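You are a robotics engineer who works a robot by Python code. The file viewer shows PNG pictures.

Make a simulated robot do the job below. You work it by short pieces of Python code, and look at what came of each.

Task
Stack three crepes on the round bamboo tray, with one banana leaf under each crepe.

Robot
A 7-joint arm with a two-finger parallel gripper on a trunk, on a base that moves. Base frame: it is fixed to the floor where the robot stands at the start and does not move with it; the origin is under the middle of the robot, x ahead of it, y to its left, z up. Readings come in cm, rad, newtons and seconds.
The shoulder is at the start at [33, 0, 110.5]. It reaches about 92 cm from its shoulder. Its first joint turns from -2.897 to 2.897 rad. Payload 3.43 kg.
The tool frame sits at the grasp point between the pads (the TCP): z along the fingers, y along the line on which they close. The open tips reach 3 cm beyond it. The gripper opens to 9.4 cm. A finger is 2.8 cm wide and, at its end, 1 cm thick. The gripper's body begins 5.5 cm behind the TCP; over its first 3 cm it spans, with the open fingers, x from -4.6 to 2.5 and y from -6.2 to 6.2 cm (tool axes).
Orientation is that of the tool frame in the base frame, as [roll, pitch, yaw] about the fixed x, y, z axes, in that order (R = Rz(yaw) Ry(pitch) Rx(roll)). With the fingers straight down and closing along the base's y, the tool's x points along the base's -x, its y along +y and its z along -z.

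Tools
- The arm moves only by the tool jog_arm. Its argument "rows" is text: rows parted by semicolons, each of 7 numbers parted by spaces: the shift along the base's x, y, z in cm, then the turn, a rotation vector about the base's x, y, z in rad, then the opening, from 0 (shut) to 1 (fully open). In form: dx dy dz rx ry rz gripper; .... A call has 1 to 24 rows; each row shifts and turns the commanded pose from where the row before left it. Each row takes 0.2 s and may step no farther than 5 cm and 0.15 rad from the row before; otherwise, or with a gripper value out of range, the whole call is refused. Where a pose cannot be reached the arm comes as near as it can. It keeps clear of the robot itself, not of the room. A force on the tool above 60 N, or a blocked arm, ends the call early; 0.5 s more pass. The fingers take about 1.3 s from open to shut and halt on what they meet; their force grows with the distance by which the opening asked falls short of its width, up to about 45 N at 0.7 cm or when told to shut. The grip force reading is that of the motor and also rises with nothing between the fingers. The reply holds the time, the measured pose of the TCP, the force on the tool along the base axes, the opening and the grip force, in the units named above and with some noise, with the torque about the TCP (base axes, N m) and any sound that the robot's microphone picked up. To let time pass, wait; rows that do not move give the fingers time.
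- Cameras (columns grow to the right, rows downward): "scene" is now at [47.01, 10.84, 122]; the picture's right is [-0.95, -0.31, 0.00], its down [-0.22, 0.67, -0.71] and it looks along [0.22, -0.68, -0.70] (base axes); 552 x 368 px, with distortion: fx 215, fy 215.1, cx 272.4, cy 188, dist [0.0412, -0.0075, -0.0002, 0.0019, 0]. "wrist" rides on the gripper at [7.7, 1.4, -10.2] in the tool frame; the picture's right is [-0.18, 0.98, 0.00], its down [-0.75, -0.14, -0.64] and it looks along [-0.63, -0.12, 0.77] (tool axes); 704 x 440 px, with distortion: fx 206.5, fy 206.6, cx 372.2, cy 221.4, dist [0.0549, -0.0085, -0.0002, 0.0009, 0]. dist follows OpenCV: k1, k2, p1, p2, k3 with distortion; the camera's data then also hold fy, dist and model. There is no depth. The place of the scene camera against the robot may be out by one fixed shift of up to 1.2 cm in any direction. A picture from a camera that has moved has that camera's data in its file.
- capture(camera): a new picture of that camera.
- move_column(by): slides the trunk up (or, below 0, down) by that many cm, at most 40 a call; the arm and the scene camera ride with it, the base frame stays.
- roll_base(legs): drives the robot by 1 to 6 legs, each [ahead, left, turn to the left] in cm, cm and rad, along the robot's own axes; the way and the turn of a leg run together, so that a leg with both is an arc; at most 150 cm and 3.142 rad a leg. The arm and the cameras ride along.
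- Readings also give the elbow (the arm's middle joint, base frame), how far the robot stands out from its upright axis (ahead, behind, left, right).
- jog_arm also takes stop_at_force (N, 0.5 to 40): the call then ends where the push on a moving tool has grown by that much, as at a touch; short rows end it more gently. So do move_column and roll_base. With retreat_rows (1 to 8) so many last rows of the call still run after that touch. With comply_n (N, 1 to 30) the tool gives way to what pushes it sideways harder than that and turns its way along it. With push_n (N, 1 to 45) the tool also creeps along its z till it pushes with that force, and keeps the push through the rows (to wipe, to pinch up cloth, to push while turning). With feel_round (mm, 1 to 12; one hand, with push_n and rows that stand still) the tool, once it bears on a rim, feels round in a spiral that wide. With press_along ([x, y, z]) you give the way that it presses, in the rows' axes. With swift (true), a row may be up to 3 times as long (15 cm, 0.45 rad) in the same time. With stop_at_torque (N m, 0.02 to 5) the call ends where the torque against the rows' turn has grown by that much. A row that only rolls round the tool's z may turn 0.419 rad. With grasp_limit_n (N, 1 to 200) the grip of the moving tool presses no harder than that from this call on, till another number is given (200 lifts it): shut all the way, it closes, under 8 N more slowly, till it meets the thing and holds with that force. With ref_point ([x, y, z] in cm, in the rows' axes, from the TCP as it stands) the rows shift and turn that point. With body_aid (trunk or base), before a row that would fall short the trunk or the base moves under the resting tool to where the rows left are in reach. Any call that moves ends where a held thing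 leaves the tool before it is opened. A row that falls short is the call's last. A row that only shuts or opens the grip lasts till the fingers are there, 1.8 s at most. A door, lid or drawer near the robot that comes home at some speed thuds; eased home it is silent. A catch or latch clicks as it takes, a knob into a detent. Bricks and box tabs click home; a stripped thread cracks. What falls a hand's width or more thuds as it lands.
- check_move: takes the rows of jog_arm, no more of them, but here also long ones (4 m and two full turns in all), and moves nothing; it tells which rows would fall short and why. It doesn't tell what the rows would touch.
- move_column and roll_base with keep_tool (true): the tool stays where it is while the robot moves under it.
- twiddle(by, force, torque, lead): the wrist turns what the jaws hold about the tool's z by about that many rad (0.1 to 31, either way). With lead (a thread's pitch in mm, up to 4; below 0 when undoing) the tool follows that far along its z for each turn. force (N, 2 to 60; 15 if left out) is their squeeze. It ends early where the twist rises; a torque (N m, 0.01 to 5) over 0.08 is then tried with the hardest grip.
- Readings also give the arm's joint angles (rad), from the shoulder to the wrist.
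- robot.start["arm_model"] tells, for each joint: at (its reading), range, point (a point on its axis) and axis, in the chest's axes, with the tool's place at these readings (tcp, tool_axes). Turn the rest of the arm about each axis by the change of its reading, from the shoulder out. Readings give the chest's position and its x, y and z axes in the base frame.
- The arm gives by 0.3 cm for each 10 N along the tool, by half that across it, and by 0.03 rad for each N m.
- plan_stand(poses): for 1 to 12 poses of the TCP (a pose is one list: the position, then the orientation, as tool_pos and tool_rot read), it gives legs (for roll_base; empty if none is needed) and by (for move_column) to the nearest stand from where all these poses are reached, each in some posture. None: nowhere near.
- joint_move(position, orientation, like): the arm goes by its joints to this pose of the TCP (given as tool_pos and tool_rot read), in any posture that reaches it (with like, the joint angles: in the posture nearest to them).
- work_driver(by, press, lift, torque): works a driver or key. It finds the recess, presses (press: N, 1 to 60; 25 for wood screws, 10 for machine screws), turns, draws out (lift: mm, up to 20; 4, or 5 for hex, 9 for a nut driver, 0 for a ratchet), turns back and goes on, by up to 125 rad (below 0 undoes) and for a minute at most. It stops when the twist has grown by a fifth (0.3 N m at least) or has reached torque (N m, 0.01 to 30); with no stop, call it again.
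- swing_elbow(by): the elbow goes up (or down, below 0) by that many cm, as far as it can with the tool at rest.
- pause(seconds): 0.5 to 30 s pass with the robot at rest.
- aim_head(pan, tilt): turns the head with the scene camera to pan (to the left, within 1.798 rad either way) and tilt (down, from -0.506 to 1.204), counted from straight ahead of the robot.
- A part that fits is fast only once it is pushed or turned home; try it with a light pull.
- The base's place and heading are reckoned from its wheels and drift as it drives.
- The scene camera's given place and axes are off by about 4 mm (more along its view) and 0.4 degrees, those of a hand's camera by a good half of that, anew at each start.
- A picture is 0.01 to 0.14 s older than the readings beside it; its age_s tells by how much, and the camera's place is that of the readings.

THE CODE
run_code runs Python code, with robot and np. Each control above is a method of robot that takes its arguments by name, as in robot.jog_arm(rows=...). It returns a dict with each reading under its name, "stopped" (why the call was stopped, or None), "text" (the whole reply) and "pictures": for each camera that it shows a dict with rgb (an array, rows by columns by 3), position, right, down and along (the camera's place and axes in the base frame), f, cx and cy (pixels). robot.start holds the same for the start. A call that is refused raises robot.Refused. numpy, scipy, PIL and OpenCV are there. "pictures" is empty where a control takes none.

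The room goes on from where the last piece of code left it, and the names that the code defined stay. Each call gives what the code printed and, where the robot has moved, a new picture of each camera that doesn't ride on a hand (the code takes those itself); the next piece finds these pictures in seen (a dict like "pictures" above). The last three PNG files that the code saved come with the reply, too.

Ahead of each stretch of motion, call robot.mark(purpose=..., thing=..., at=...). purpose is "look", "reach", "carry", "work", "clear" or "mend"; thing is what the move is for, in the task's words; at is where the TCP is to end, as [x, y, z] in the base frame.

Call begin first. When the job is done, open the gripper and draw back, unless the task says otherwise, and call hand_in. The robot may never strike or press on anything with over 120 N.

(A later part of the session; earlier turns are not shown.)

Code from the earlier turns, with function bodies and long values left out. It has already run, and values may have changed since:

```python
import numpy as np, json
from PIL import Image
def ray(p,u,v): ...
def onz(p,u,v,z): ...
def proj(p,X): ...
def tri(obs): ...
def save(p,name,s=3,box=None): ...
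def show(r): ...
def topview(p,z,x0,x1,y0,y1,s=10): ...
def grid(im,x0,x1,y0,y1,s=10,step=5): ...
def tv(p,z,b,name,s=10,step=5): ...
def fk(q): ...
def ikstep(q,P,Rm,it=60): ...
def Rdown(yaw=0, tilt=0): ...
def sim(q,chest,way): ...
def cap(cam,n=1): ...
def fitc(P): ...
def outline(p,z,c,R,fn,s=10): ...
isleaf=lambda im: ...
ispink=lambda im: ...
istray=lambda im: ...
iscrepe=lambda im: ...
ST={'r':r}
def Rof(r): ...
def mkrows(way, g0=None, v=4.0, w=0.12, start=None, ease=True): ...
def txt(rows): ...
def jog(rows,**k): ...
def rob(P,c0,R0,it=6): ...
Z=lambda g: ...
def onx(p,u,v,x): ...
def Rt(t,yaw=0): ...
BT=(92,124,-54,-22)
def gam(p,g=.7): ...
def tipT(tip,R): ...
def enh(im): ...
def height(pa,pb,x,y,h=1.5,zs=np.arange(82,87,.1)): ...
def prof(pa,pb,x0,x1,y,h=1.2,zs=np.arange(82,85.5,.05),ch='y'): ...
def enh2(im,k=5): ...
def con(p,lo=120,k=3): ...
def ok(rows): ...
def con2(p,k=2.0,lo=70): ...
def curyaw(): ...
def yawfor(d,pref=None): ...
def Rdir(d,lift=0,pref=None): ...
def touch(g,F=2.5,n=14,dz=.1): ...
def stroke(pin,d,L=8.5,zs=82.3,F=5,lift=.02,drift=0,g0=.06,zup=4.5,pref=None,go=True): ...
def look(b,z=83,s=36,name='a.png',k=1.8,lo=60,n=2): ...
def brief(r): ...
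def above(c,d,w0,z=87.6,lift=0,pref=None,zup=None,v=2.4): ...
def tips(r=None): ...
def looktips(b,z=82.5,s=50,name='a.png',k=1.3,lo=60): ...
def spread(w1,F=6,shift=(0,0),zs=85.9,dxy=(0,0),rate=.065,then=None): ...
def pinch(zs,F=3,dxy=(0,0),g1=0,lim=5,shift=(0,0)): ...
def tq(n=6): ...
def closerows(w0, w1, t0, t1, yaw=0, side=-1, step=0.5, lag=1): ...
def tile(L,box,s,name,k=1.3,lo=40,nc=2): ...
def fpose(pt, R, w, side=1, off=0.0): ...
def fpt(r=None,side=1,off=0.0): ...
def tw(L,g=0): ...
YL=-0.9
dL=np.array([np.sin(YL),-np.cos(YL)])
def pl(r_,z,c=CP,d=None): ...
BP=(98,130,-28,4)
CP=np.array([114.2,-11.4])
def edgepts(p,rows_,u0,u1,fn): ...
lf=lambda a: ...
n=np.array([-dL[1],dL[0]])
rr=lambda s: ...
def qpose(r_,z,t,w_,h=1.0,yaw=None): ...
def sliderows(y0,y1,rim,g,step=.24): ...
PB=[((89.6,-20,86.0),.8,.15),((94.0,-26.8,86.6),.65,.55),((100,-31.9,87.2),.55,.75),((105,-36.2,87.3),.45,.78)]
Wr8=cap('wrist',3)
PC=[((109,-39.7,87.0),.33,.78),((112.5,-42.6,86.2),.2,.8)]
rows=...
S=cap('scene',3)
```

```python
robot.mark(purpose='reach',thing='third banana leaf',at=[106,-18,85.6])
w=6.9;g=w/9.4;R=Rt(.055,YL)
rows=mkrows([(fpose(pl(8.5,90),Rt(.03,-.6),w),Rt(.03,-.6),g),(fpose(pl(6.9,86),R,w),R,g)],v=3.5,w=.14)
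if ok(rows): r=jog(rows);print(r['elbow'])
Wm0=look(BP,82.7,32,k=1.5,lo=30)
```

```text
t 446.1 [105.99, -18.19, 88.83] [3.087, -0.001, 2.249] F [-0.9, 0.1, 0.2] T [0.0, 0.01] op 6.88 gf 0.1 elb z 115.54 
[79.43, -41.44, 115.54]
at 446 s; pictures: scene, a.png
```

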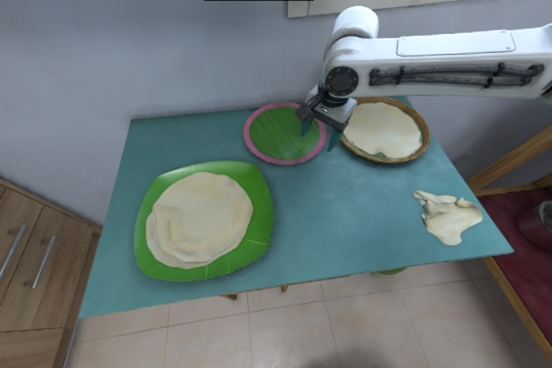

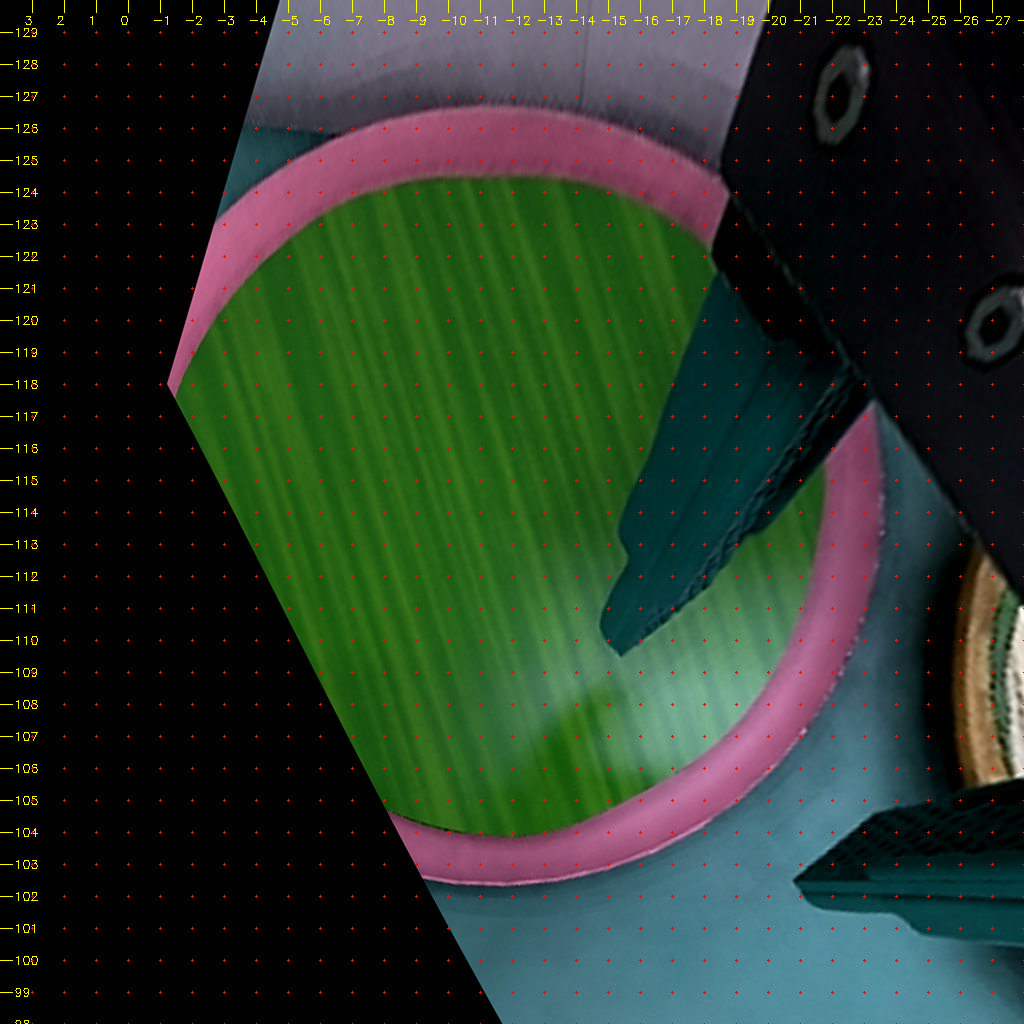

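```python
w=7.3;g=w/9.4;R=Rt(.04,YL)
jog(mkrows([(fpose(pl(6.55,83.2),R,w),R,g)],v=1.6))
touch(g,F=1.5);print(rr(-1),rr(1))
robot.mark(purpose='work',thing='slide the third leaf over the plate rim',at=[104.6,-19.2,85.4])
rows=[Z(g)]*2+closerows(7.3,3.7,.04,.10,yaw=YL,side=-1,step=.4)
r=jog(rows,push_n=1.8);print(rr(-1),rr(1))
Wm1=cap('wrist',4);save(con2(Wm1,1.3,20),'a.png',2.4,(204,0,704,300))
E=edgepts(Wm1,range(140,176,8),338,400,lf)+edgepts(Wm1,range(182,225,8),353,400,lf)
Q=np.array([onz(Wm1,u,v,83.3) for u,v in E])[:,:2]-CP
print(' '.join('(%.1f,%.1f)'%(q@dL,q@n) for q in Q))
Image.fromarray(grid(topview(con2(Wm1,1.6,30),82.7,*BP,30),*BP,30,1)).save('b.png')
```

```text
t 447.3 [106.05, -18.31, 85.94] [3.098, -0.001, 2.239] F [0.6, 0.5, -0.8] T [0.0, -0.01] op 7.27 gf 0.0 elb z 113.79 
t 449.4 [105.93, -18.18, 85.45] [3.095, -0.002, 2.238] F [-0.3, 0.2, 2.3] T [0.01, -0.05] op 7.28 gf 0.2 elb z 113.47 STOP stopped in row 8: the force on the tool changed by
(14.19, 82.28) (6.92, 82.62)
t 452.3 [104.54, -19.33, 85.49] [3.035, -0.006, 2.242] F [0.7, 0.0, 1.8] T [0.02, -0.1] op 3.7 gf 0.2 elb z 112.83 
(14.01, 82.31) (10.33, 82.7)
(11.8,-3.4) (11.8,-3.0) (11.9,-2.5) (12.1,-2.0) (12.2,-1.5) (12.3,-0.8) (12.2,-0.1) (12.1,0.6) (12.0,1.3) (12.0,2.1) (12.0,2.9)
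at 453 s; pictures: scene, a.png, b.png
```

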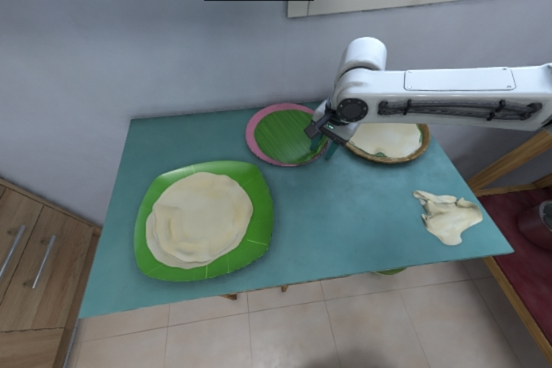

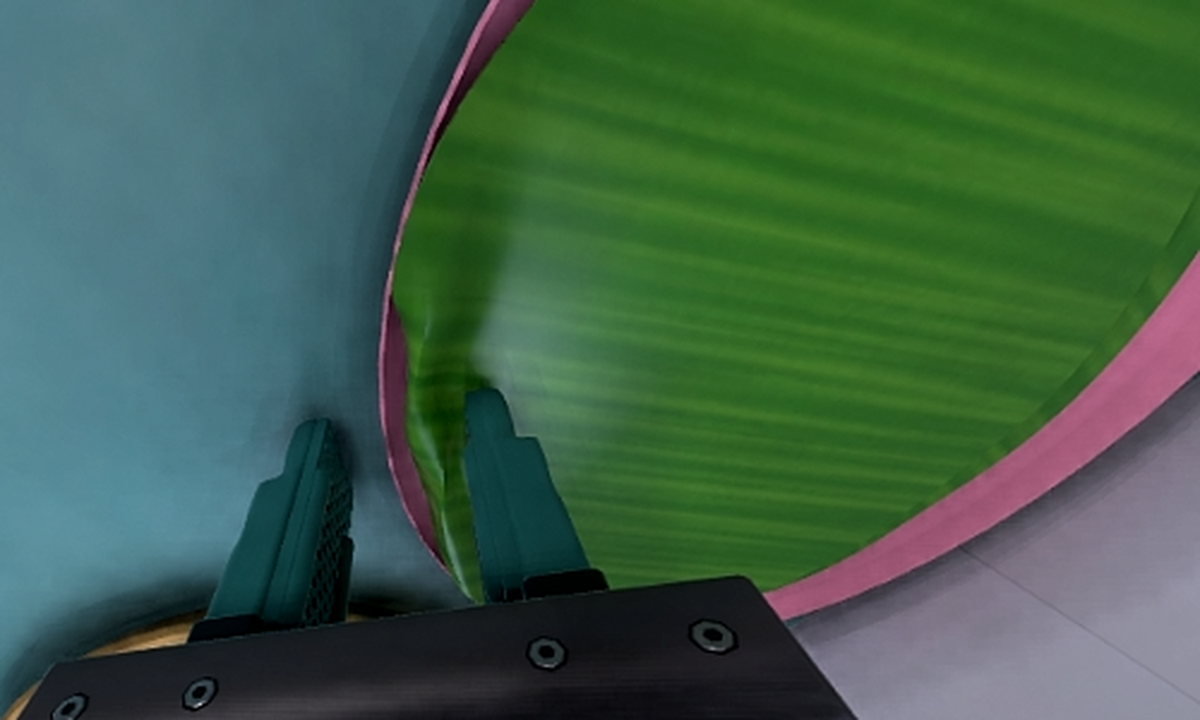

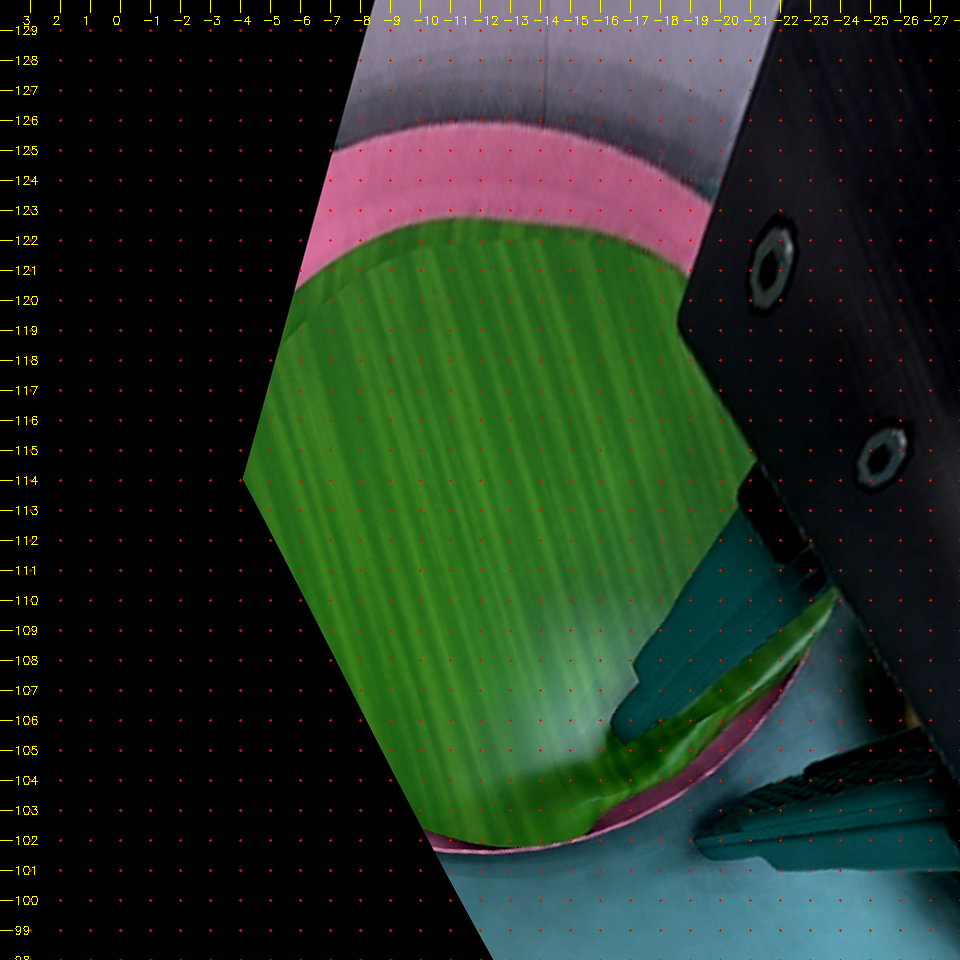

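```python
robot.mark(purpose='mend',thing='third banana leaf',at=[110,-15,86.8])
g=ST['g']
rows=[np.r_[-dL*.4,0,0,0,0,g]]*1+closerows(3.7,6.2,.10,.05,yaw=YL,side=-1,step=.42)
r=jog(rows,push_n=1.8);print(rr(-1),rr(1))
w=5.0;g=w/9.4;R=Rt(-.3,YL);p=np.array(r['tool_pos'])
rows=mkrows([(p+[0,0,1.8],None,None),(fpose(pl(3.4,86),R,w),R,g)],v=2.2,w=.13)
if ok(rows): jog(rows)
Wm2=look(BP,82.7,32,k=1.6,lo=30);save(con2(Wm2,1.3,20),'b.png',2.4,(204,0,704,300))
```

```text
t 454.9 [105.73, -18.33, 85.41] [3.085, -0.005, 2.238] F [-1.8, -1.3, 4.8] T [0.05, -0.05] op 6.24 gf 0.0 elb z 113.03 
(13.88, 82.24) (7.66, 82.59)
t 456.5 [110.51, -14.82, 89.4] [-2.838, -0.004, 2.245] F [0.2, -0.1, -0.3] T [0.01, -0.02] op 4.98 gf 0.1 elb z 116.21
at 456 s; pictures: scene, a.png, b.png
```

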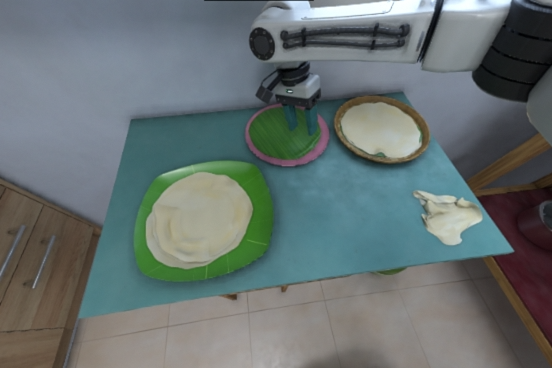

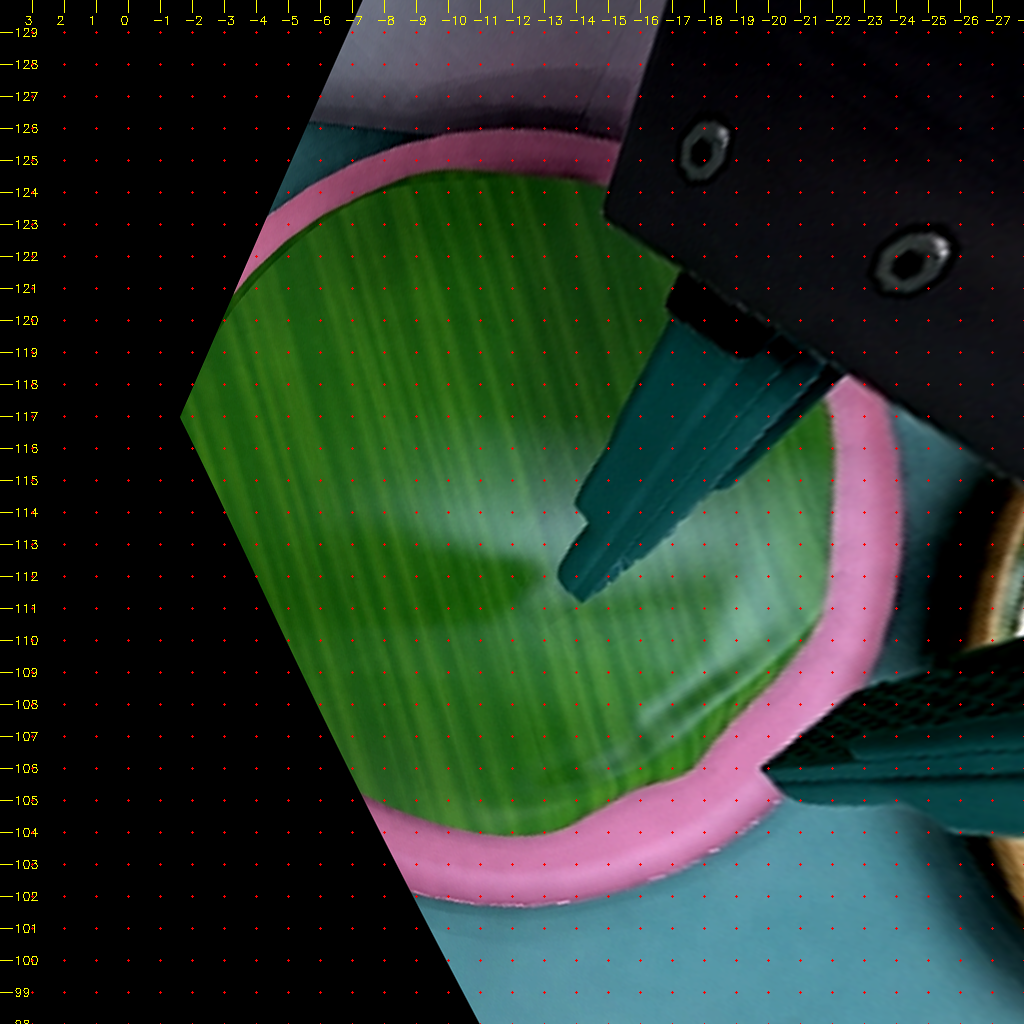

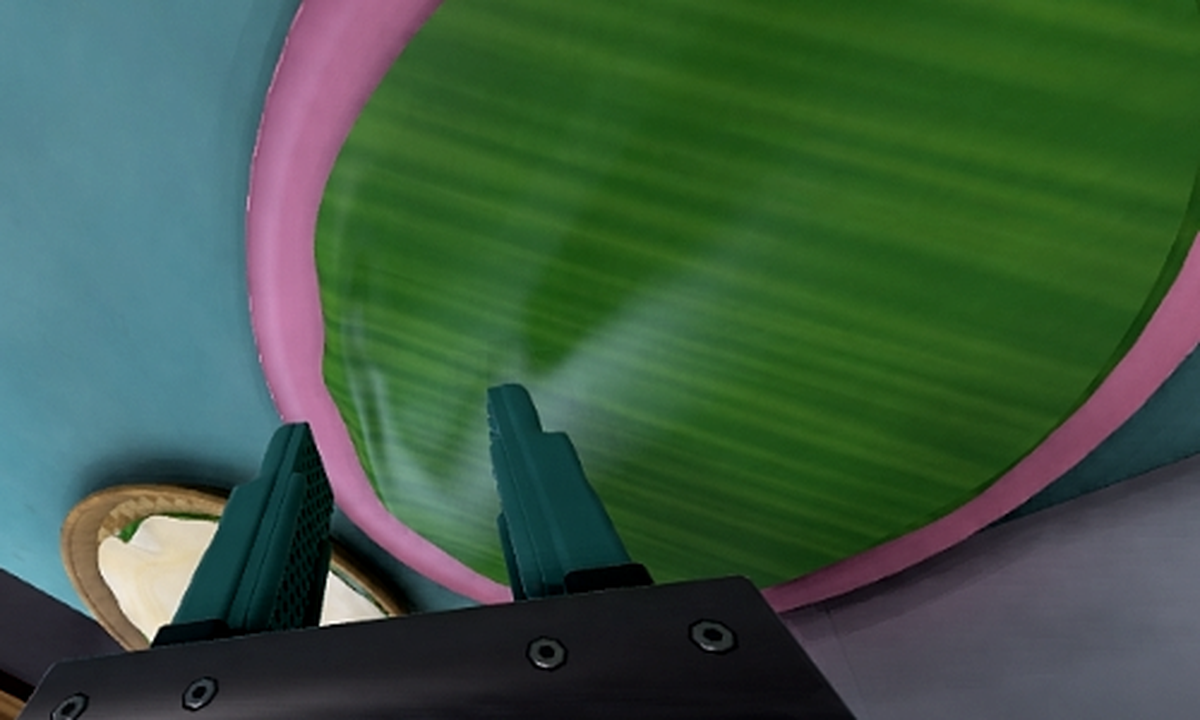

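```python
robot.mark(purpose='reach',thing='arched edge of the third banana leaf',at=[108.8,-16.7,85.6])
w=3.7;g=w/9.4;R=Rt(0,YL);off=np.r_[n*.8,0]
rows=mkrows([(fpose(pl(5.6,84.6)+off,R,w),R,g),(fpose(pl(5.65,83.2)+off,R,w),R,g)],v=1.6,w=.13)
if ok(rows): jog(rows)
Wm3=looktips((100,118,-26,-8),z=82.7,s=45,k=1.5,lo=30)
touch(g,F=1.5);print(rr(-1),rr(1))
r=jog([Z(g)]*3+[Z(x/9.4) for x in (3.2,2.7,2.2)],push_n=1.6)
Wm4=cap('wrist',4);save(con2(Wm4,1.3,20),'b.png',3,(230,0,704,280))
```

```text
t 457.8 [108.82, -16.77, 86.21] [3.138, 0.005, 2.241] F [-0.9, -0.1, 1.2] T [-0.01, -0.01] op 3.75 gf 0.1 elb z 113.91 
t 460.1 [108.88, -16.9, 85.64] [3.138, 0.005, 2.241] F [-0.2, -0.7, 1.2] T [0.01, 0.02] op 3.75 gf 0.2 elb z 113.78 STOP stopped in row 9: the force on the tool changed by
(9.45, 82.63) (5.7, 82.65)
t 461.9 [108.89, -16.9, 85.64] [3.14, 0.003, 2.241] F [0.7, 0.3, 0.4] T [-0.01, 0.02] op 2.19 gf 0.5 elb z 113.78 
   > mean force: [-0.12, -0.01, 1.28]
at 462 s; pictures: scene, a.png, b.png
```

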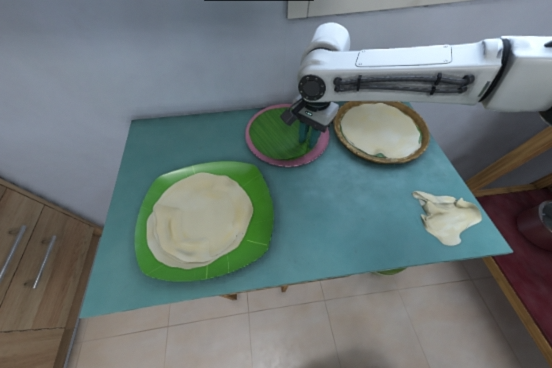

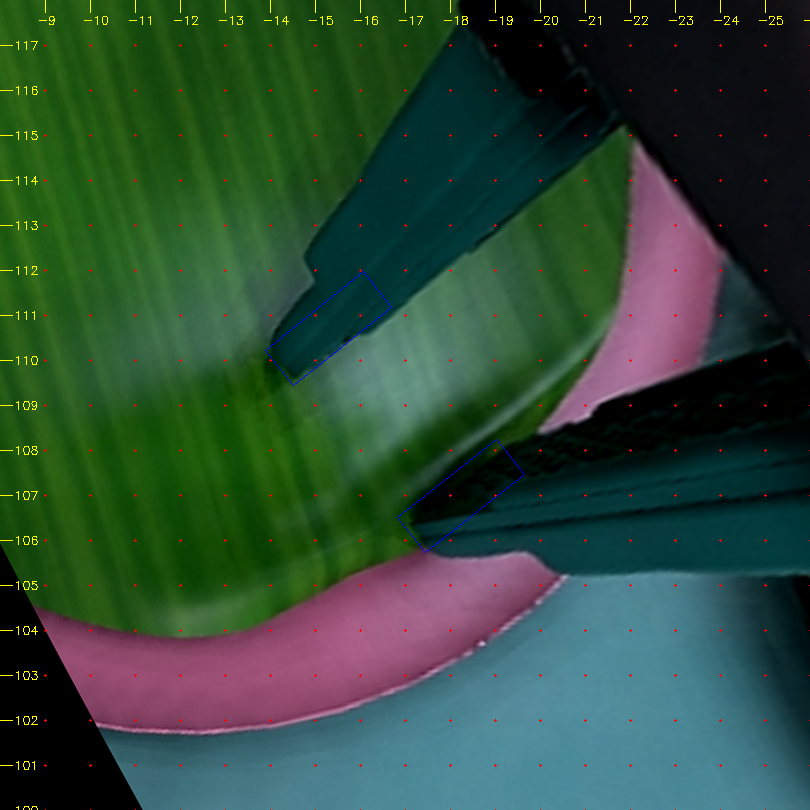

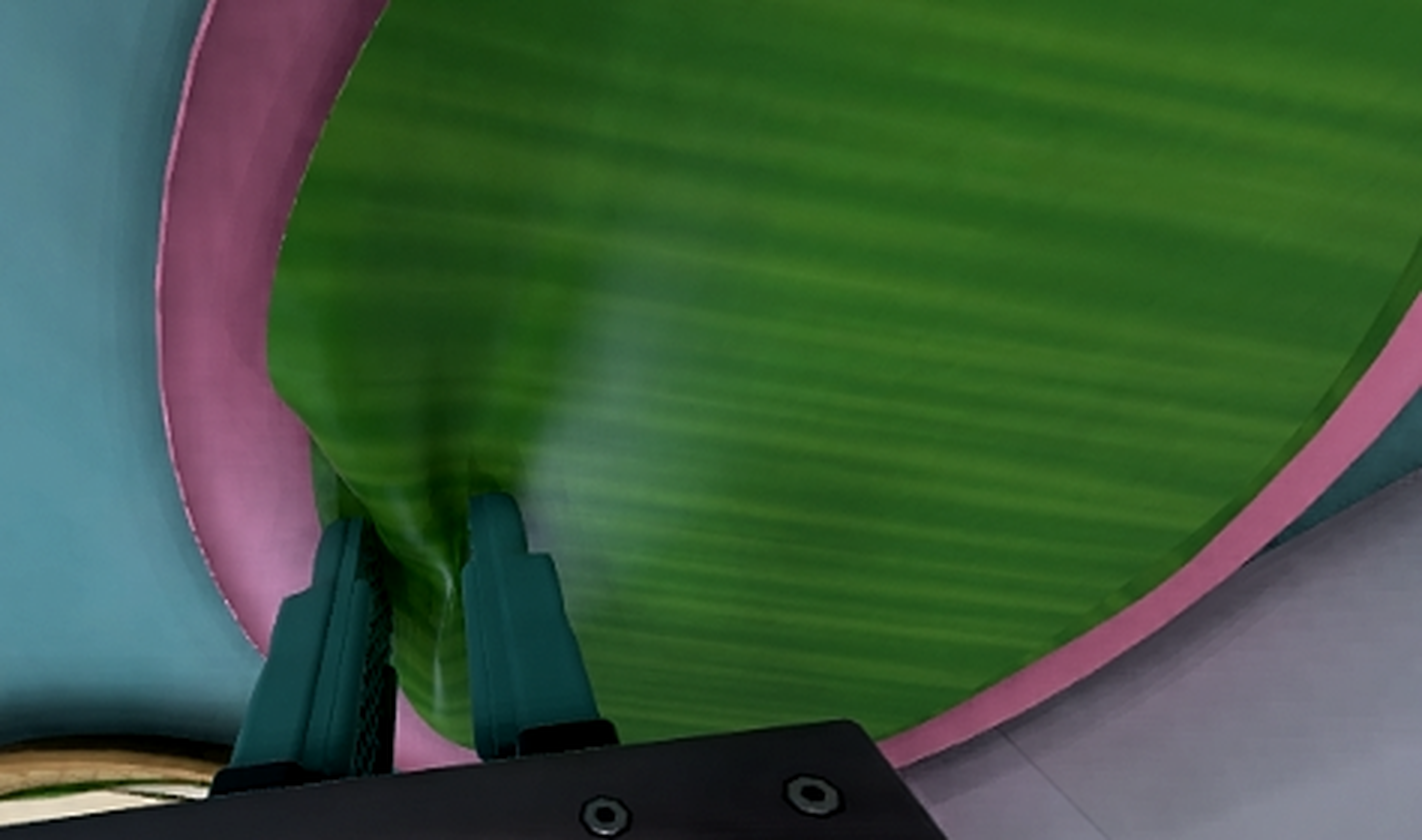

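```python
robot.mark(purpose="reach",thing="banana leaf",at=[108.9,-16.9,85.7])
r=jog([Z(1.6/9.4),Z(1.1/9.4),Z(.7/9.4)],push_n=1.5)
r=jog([Z(0)],grasp_limit_n=5)
W=cap('wrist',3);save(con2(W,1.3,40),'a.png',2,(130,60,620,440))
```

```text
t 463.6 [108.9, -16.93, 85.65] [3.138, 0.003, 2.241] F [-0.2, -0.2, 2.8] T [-0.02, -0.01] op 0.72 gf 0.6 elb z 113.87 
   > mean force: [0.36, 0.0, 2.09]
t 464.6 [108.87, -16.91, 85.66] [3.138, 0.003, 2.241] F [0.7, 0.1, 3.7] T [0.03, -0.02] op 0.27 gf 45.0 elb z 113.89 
   > mean force: [0.4, 0.08, 2.83]
at 465 s; pictures: scene, a.png
```

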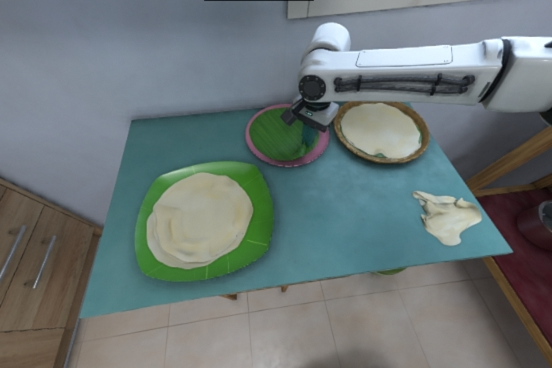

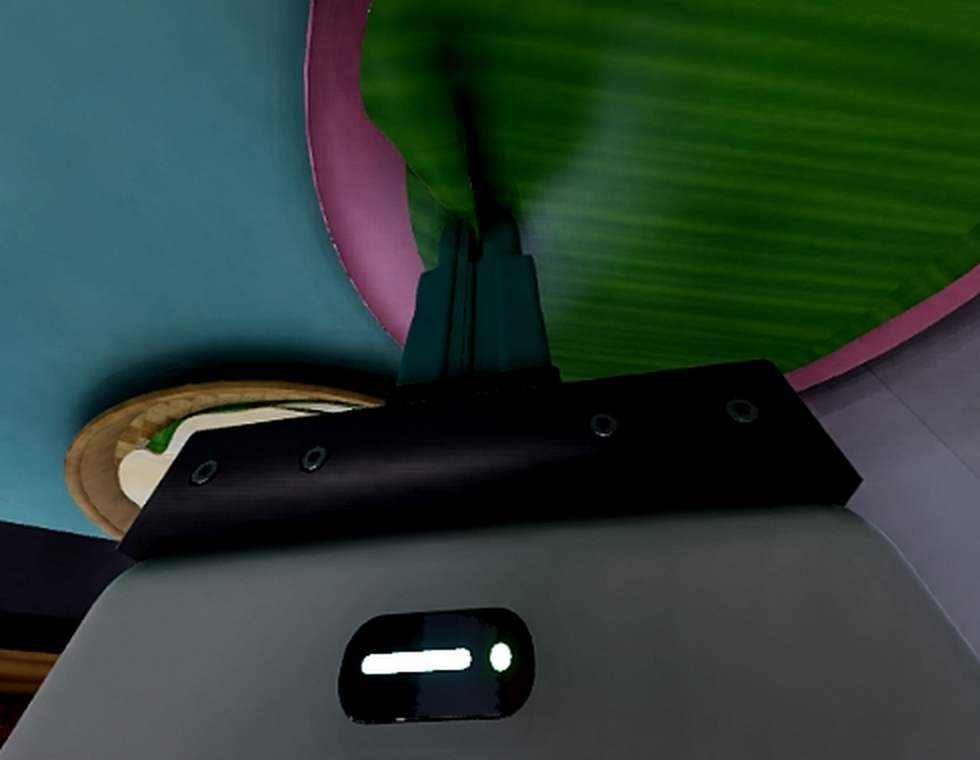

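```python
robot.mark(purpose="carry",thing="banana leaf",at=[107.8,-44.5,88])
rows=mkrows(tw([((108.0,-17.7,85.0),.15,YL),((104.6,-21.6,87.8),.45,-.72)]),v=1.6,w=.1)
if ok(rows): r=jog(rows,grasp_limit_n=5)
W=cap('wrist',3);save(con2(W,1.3,40),'a.png',1.5)
S=cap('scene',3);save(S,'b.png',4,(220,70,450,200))
```

```text
t 466.4 [103.79, -22.51, 90.33] [2.693, 0.001, 2.414] F [0.0, -0.1, -0.3] T [0.0, -0.02] op 0.31 gf 6.2 elb z 111.98
at 467 s; pictures: scene, a.png, b.png
```

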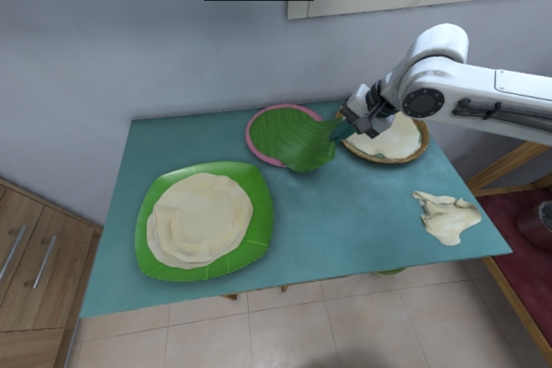

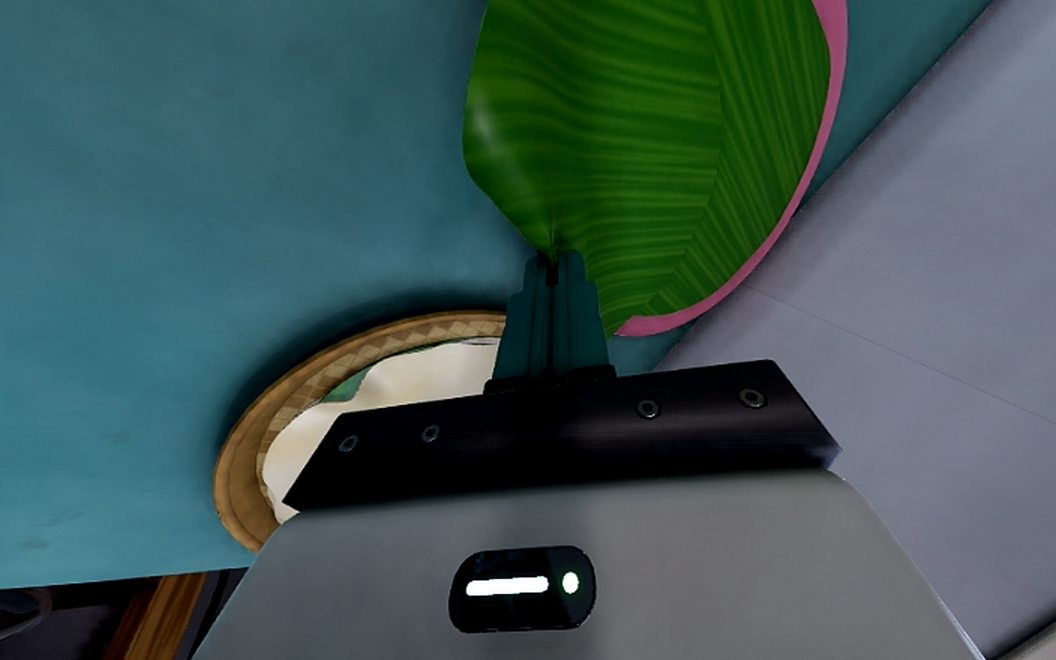

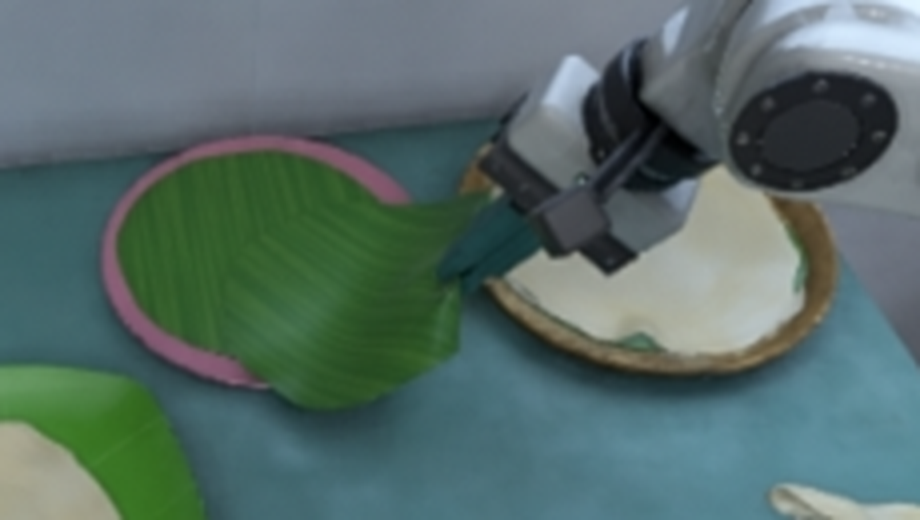

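```python
rows=mkrows(tw([((104.6,-28,90.5),.55,-.38),((106.0,-35.5,91.0),.5,-.17),((107.0,-41,89.2),.42,-.1)]),v=2.0,w=.1)
if ok(rows): r=jog(rows)
W=cap('wrist',3);save(con2(W,1.3,40),'a.png',1.5)
S=cap('scene',3);save(S,'b.png',4,(220,70,450,200))
Image.fromarray(grid(topview(con2(W,1.3,40),84,92,124,-54,-18,24),92,124,-54,-18,24,2)).save('c.png')
```

```text
t 469.5 [106.78, -42.19, 91.99] [2.722, -0.003, 3.045] F [0.1, 0.2, -0.3] T [-0.01, 0.01] op 0.31 gf 6.0 elb z 114.27
at 470 s; pictures: scene, a.png, b.png, c.png
```

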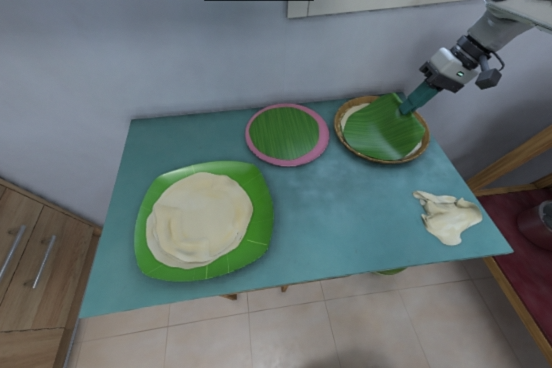

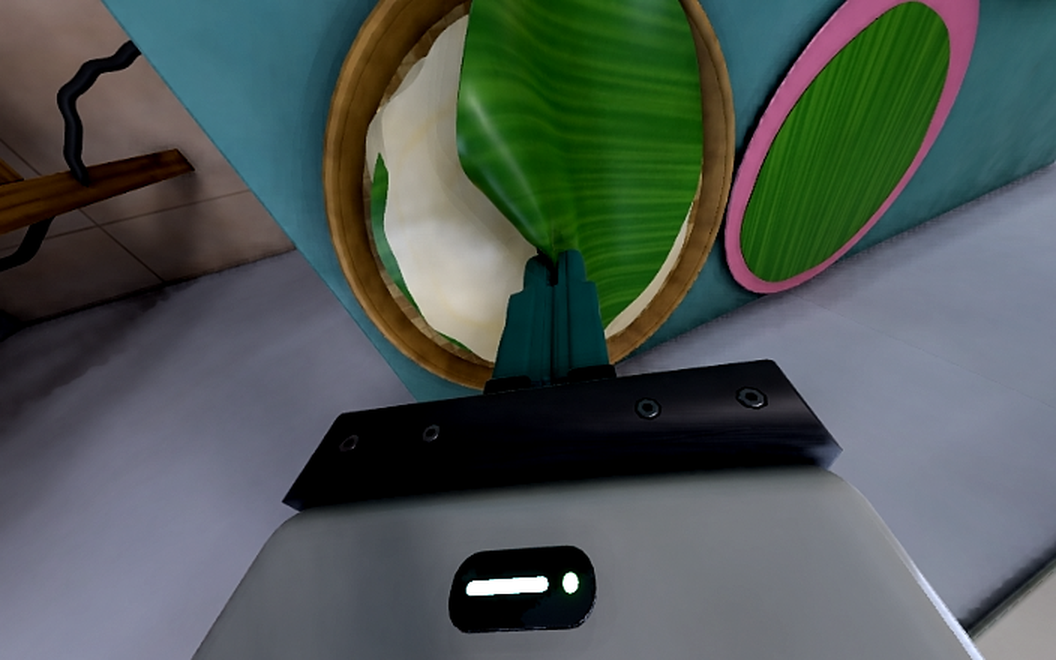

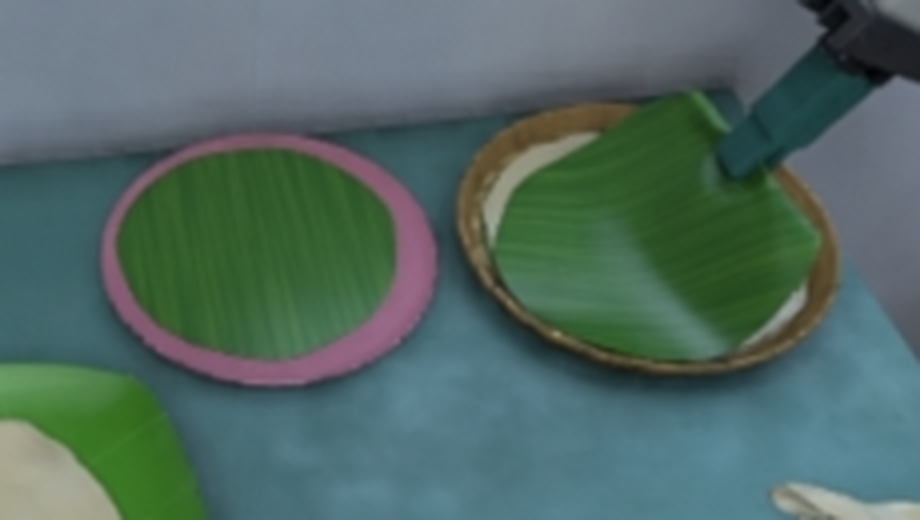

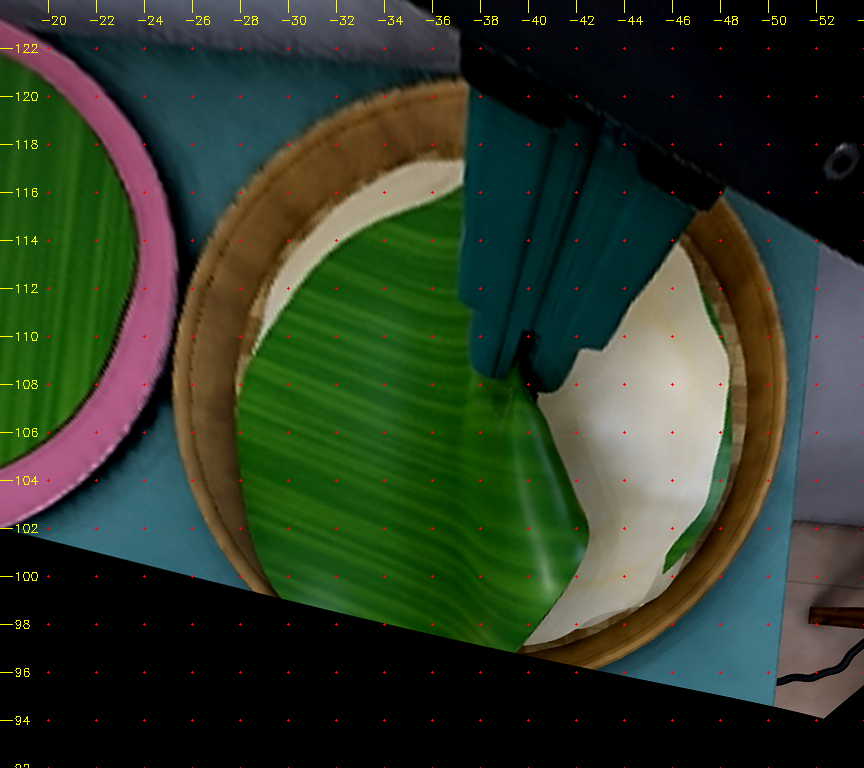

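```python
rows=mkrows(tw([((108.2,-41.9,88.2),.36,-.17),((108.5,-43.0,86.0),.22,-.2)]),v=1.2,w=.08)
if ok(rows): r=jog(rows)
W=cap('wrist',3);save(con2(W,1.3,40),'a.png',1.5)
S=cap('scene',3);save(S,'b.png',6,(320,70,450,180))
Image.fromarray(grid(topview(con2(W,1.3,40),84,92,124,-54,-18,24),92,124,-54,-18,24,2)).save('c.png')
```

```text
t 471.3 [108.29, -43.68, 89.13] [2.92, 0.005, 2.943] F [-0.3, -0.1, 0.0] T [0.01, -0.03] op 0.31 gf 6.0 elb z 114.86
at 471 s; pictures: scene, a.png, b.png, c.png
```

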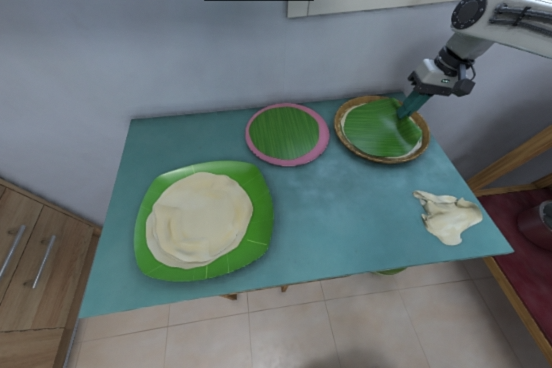

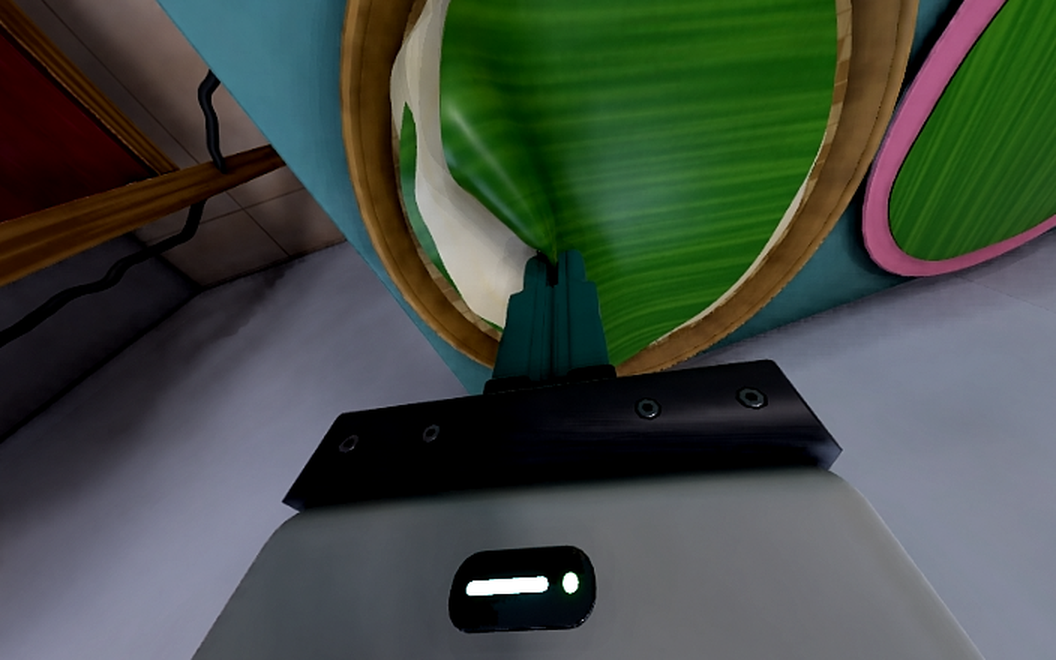

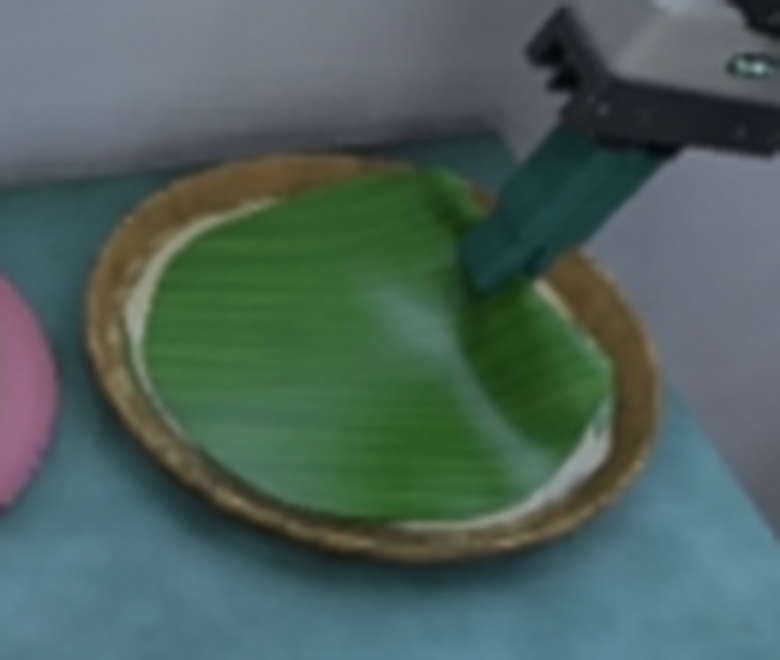

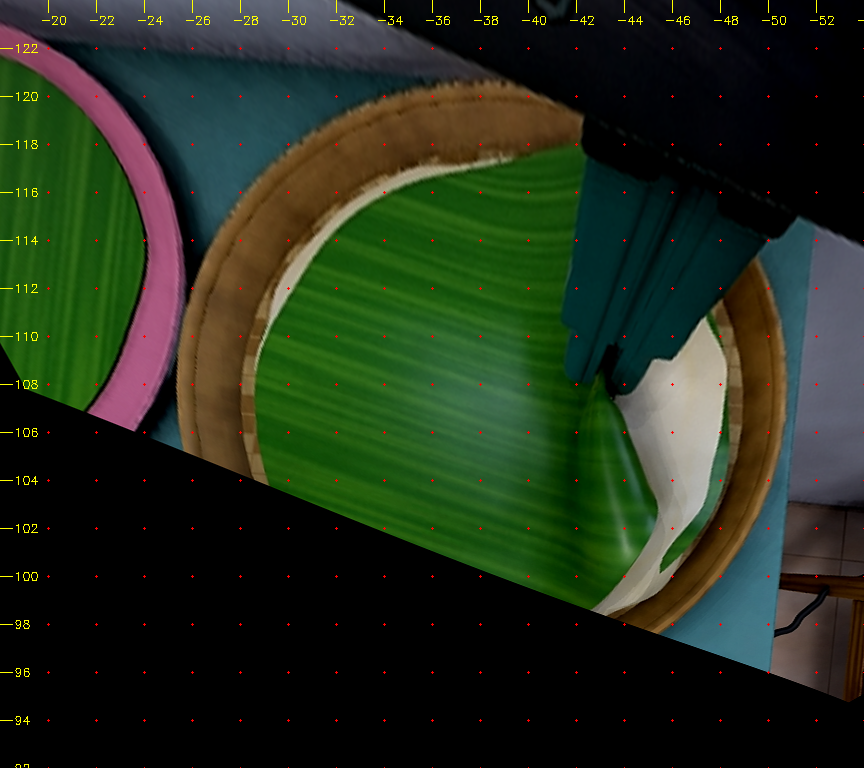

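```python
rows=mkrows(tw([((108.5,-43.3,85.1),.5,-.2)]),v=1.0,w=.08)
if ok(rows): r=jog(rows)
robot.mark(purpose="clear",thing="banana leaf",at=[108.0,-47,90])
r=jog([Z(.12),Z(.2)],grasp_limit_n=200)
W=cap('wrist',3);save(con2(W,1.3,40),'a.png',2,(130,60,620,440))
S=cap('scene',3);save(S,'b.png',6,(320,70,450,180))
print(fpt(side=1),fpt(side=-1))
```

```text
t 472.6 [108.09, -44.74, 87.55] [2.643, 0.002, 2.946] F [-0.8, 0.6, -1.2] T [0.0, 0.01] op 0.31 gf 5.9 elb z 111.75 
t 474.0 [108.28, -44.68, 87.52] [2.647, 0.003, 2.944] F [-0.2, 0.1, 0.0] T [-0.03, 0.04] op 1.88 gf 0.1 elb z 111.75 
   > mean force: [-0.21, 0.14, -0.04]
[108.73 -42.47  85.33] [108.41 -44.1   84.43]
at 474 s; pictures: scene, a.png, b.png
```

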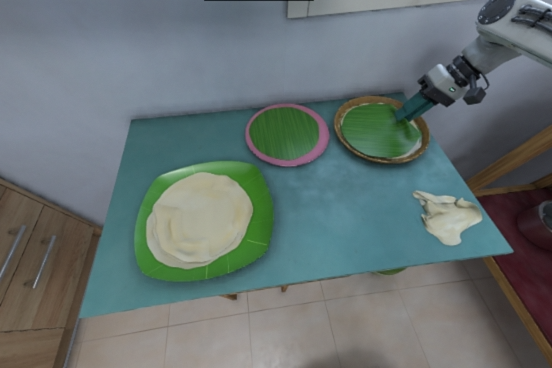

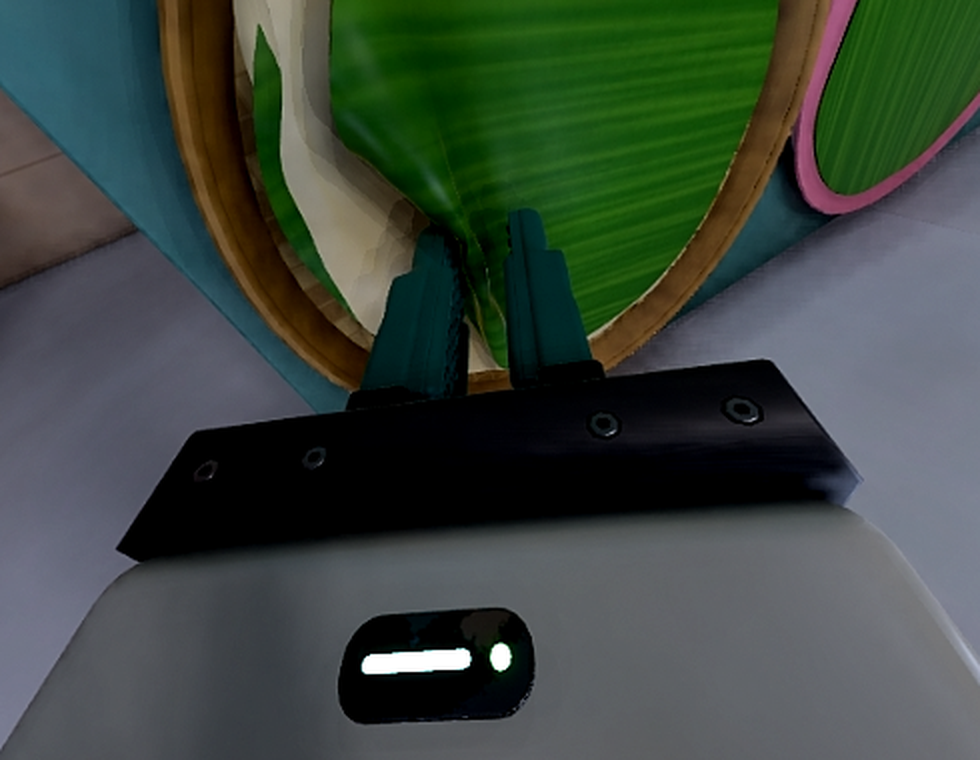

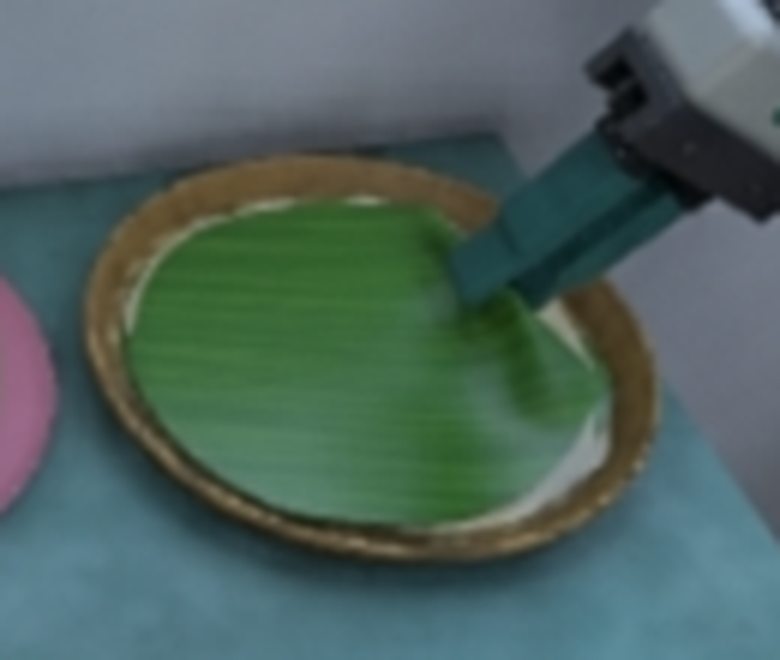

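```python
W=cap('wrist',5);save(con2(W,2.2,10),'a.png',6,(290,110,440,270))
S=cap('scene',6);save(con2(S,1.5,40),'b.png',12,(375,90,440,150))
```

```text
at 474 s; pictures: a.png, b.png
```

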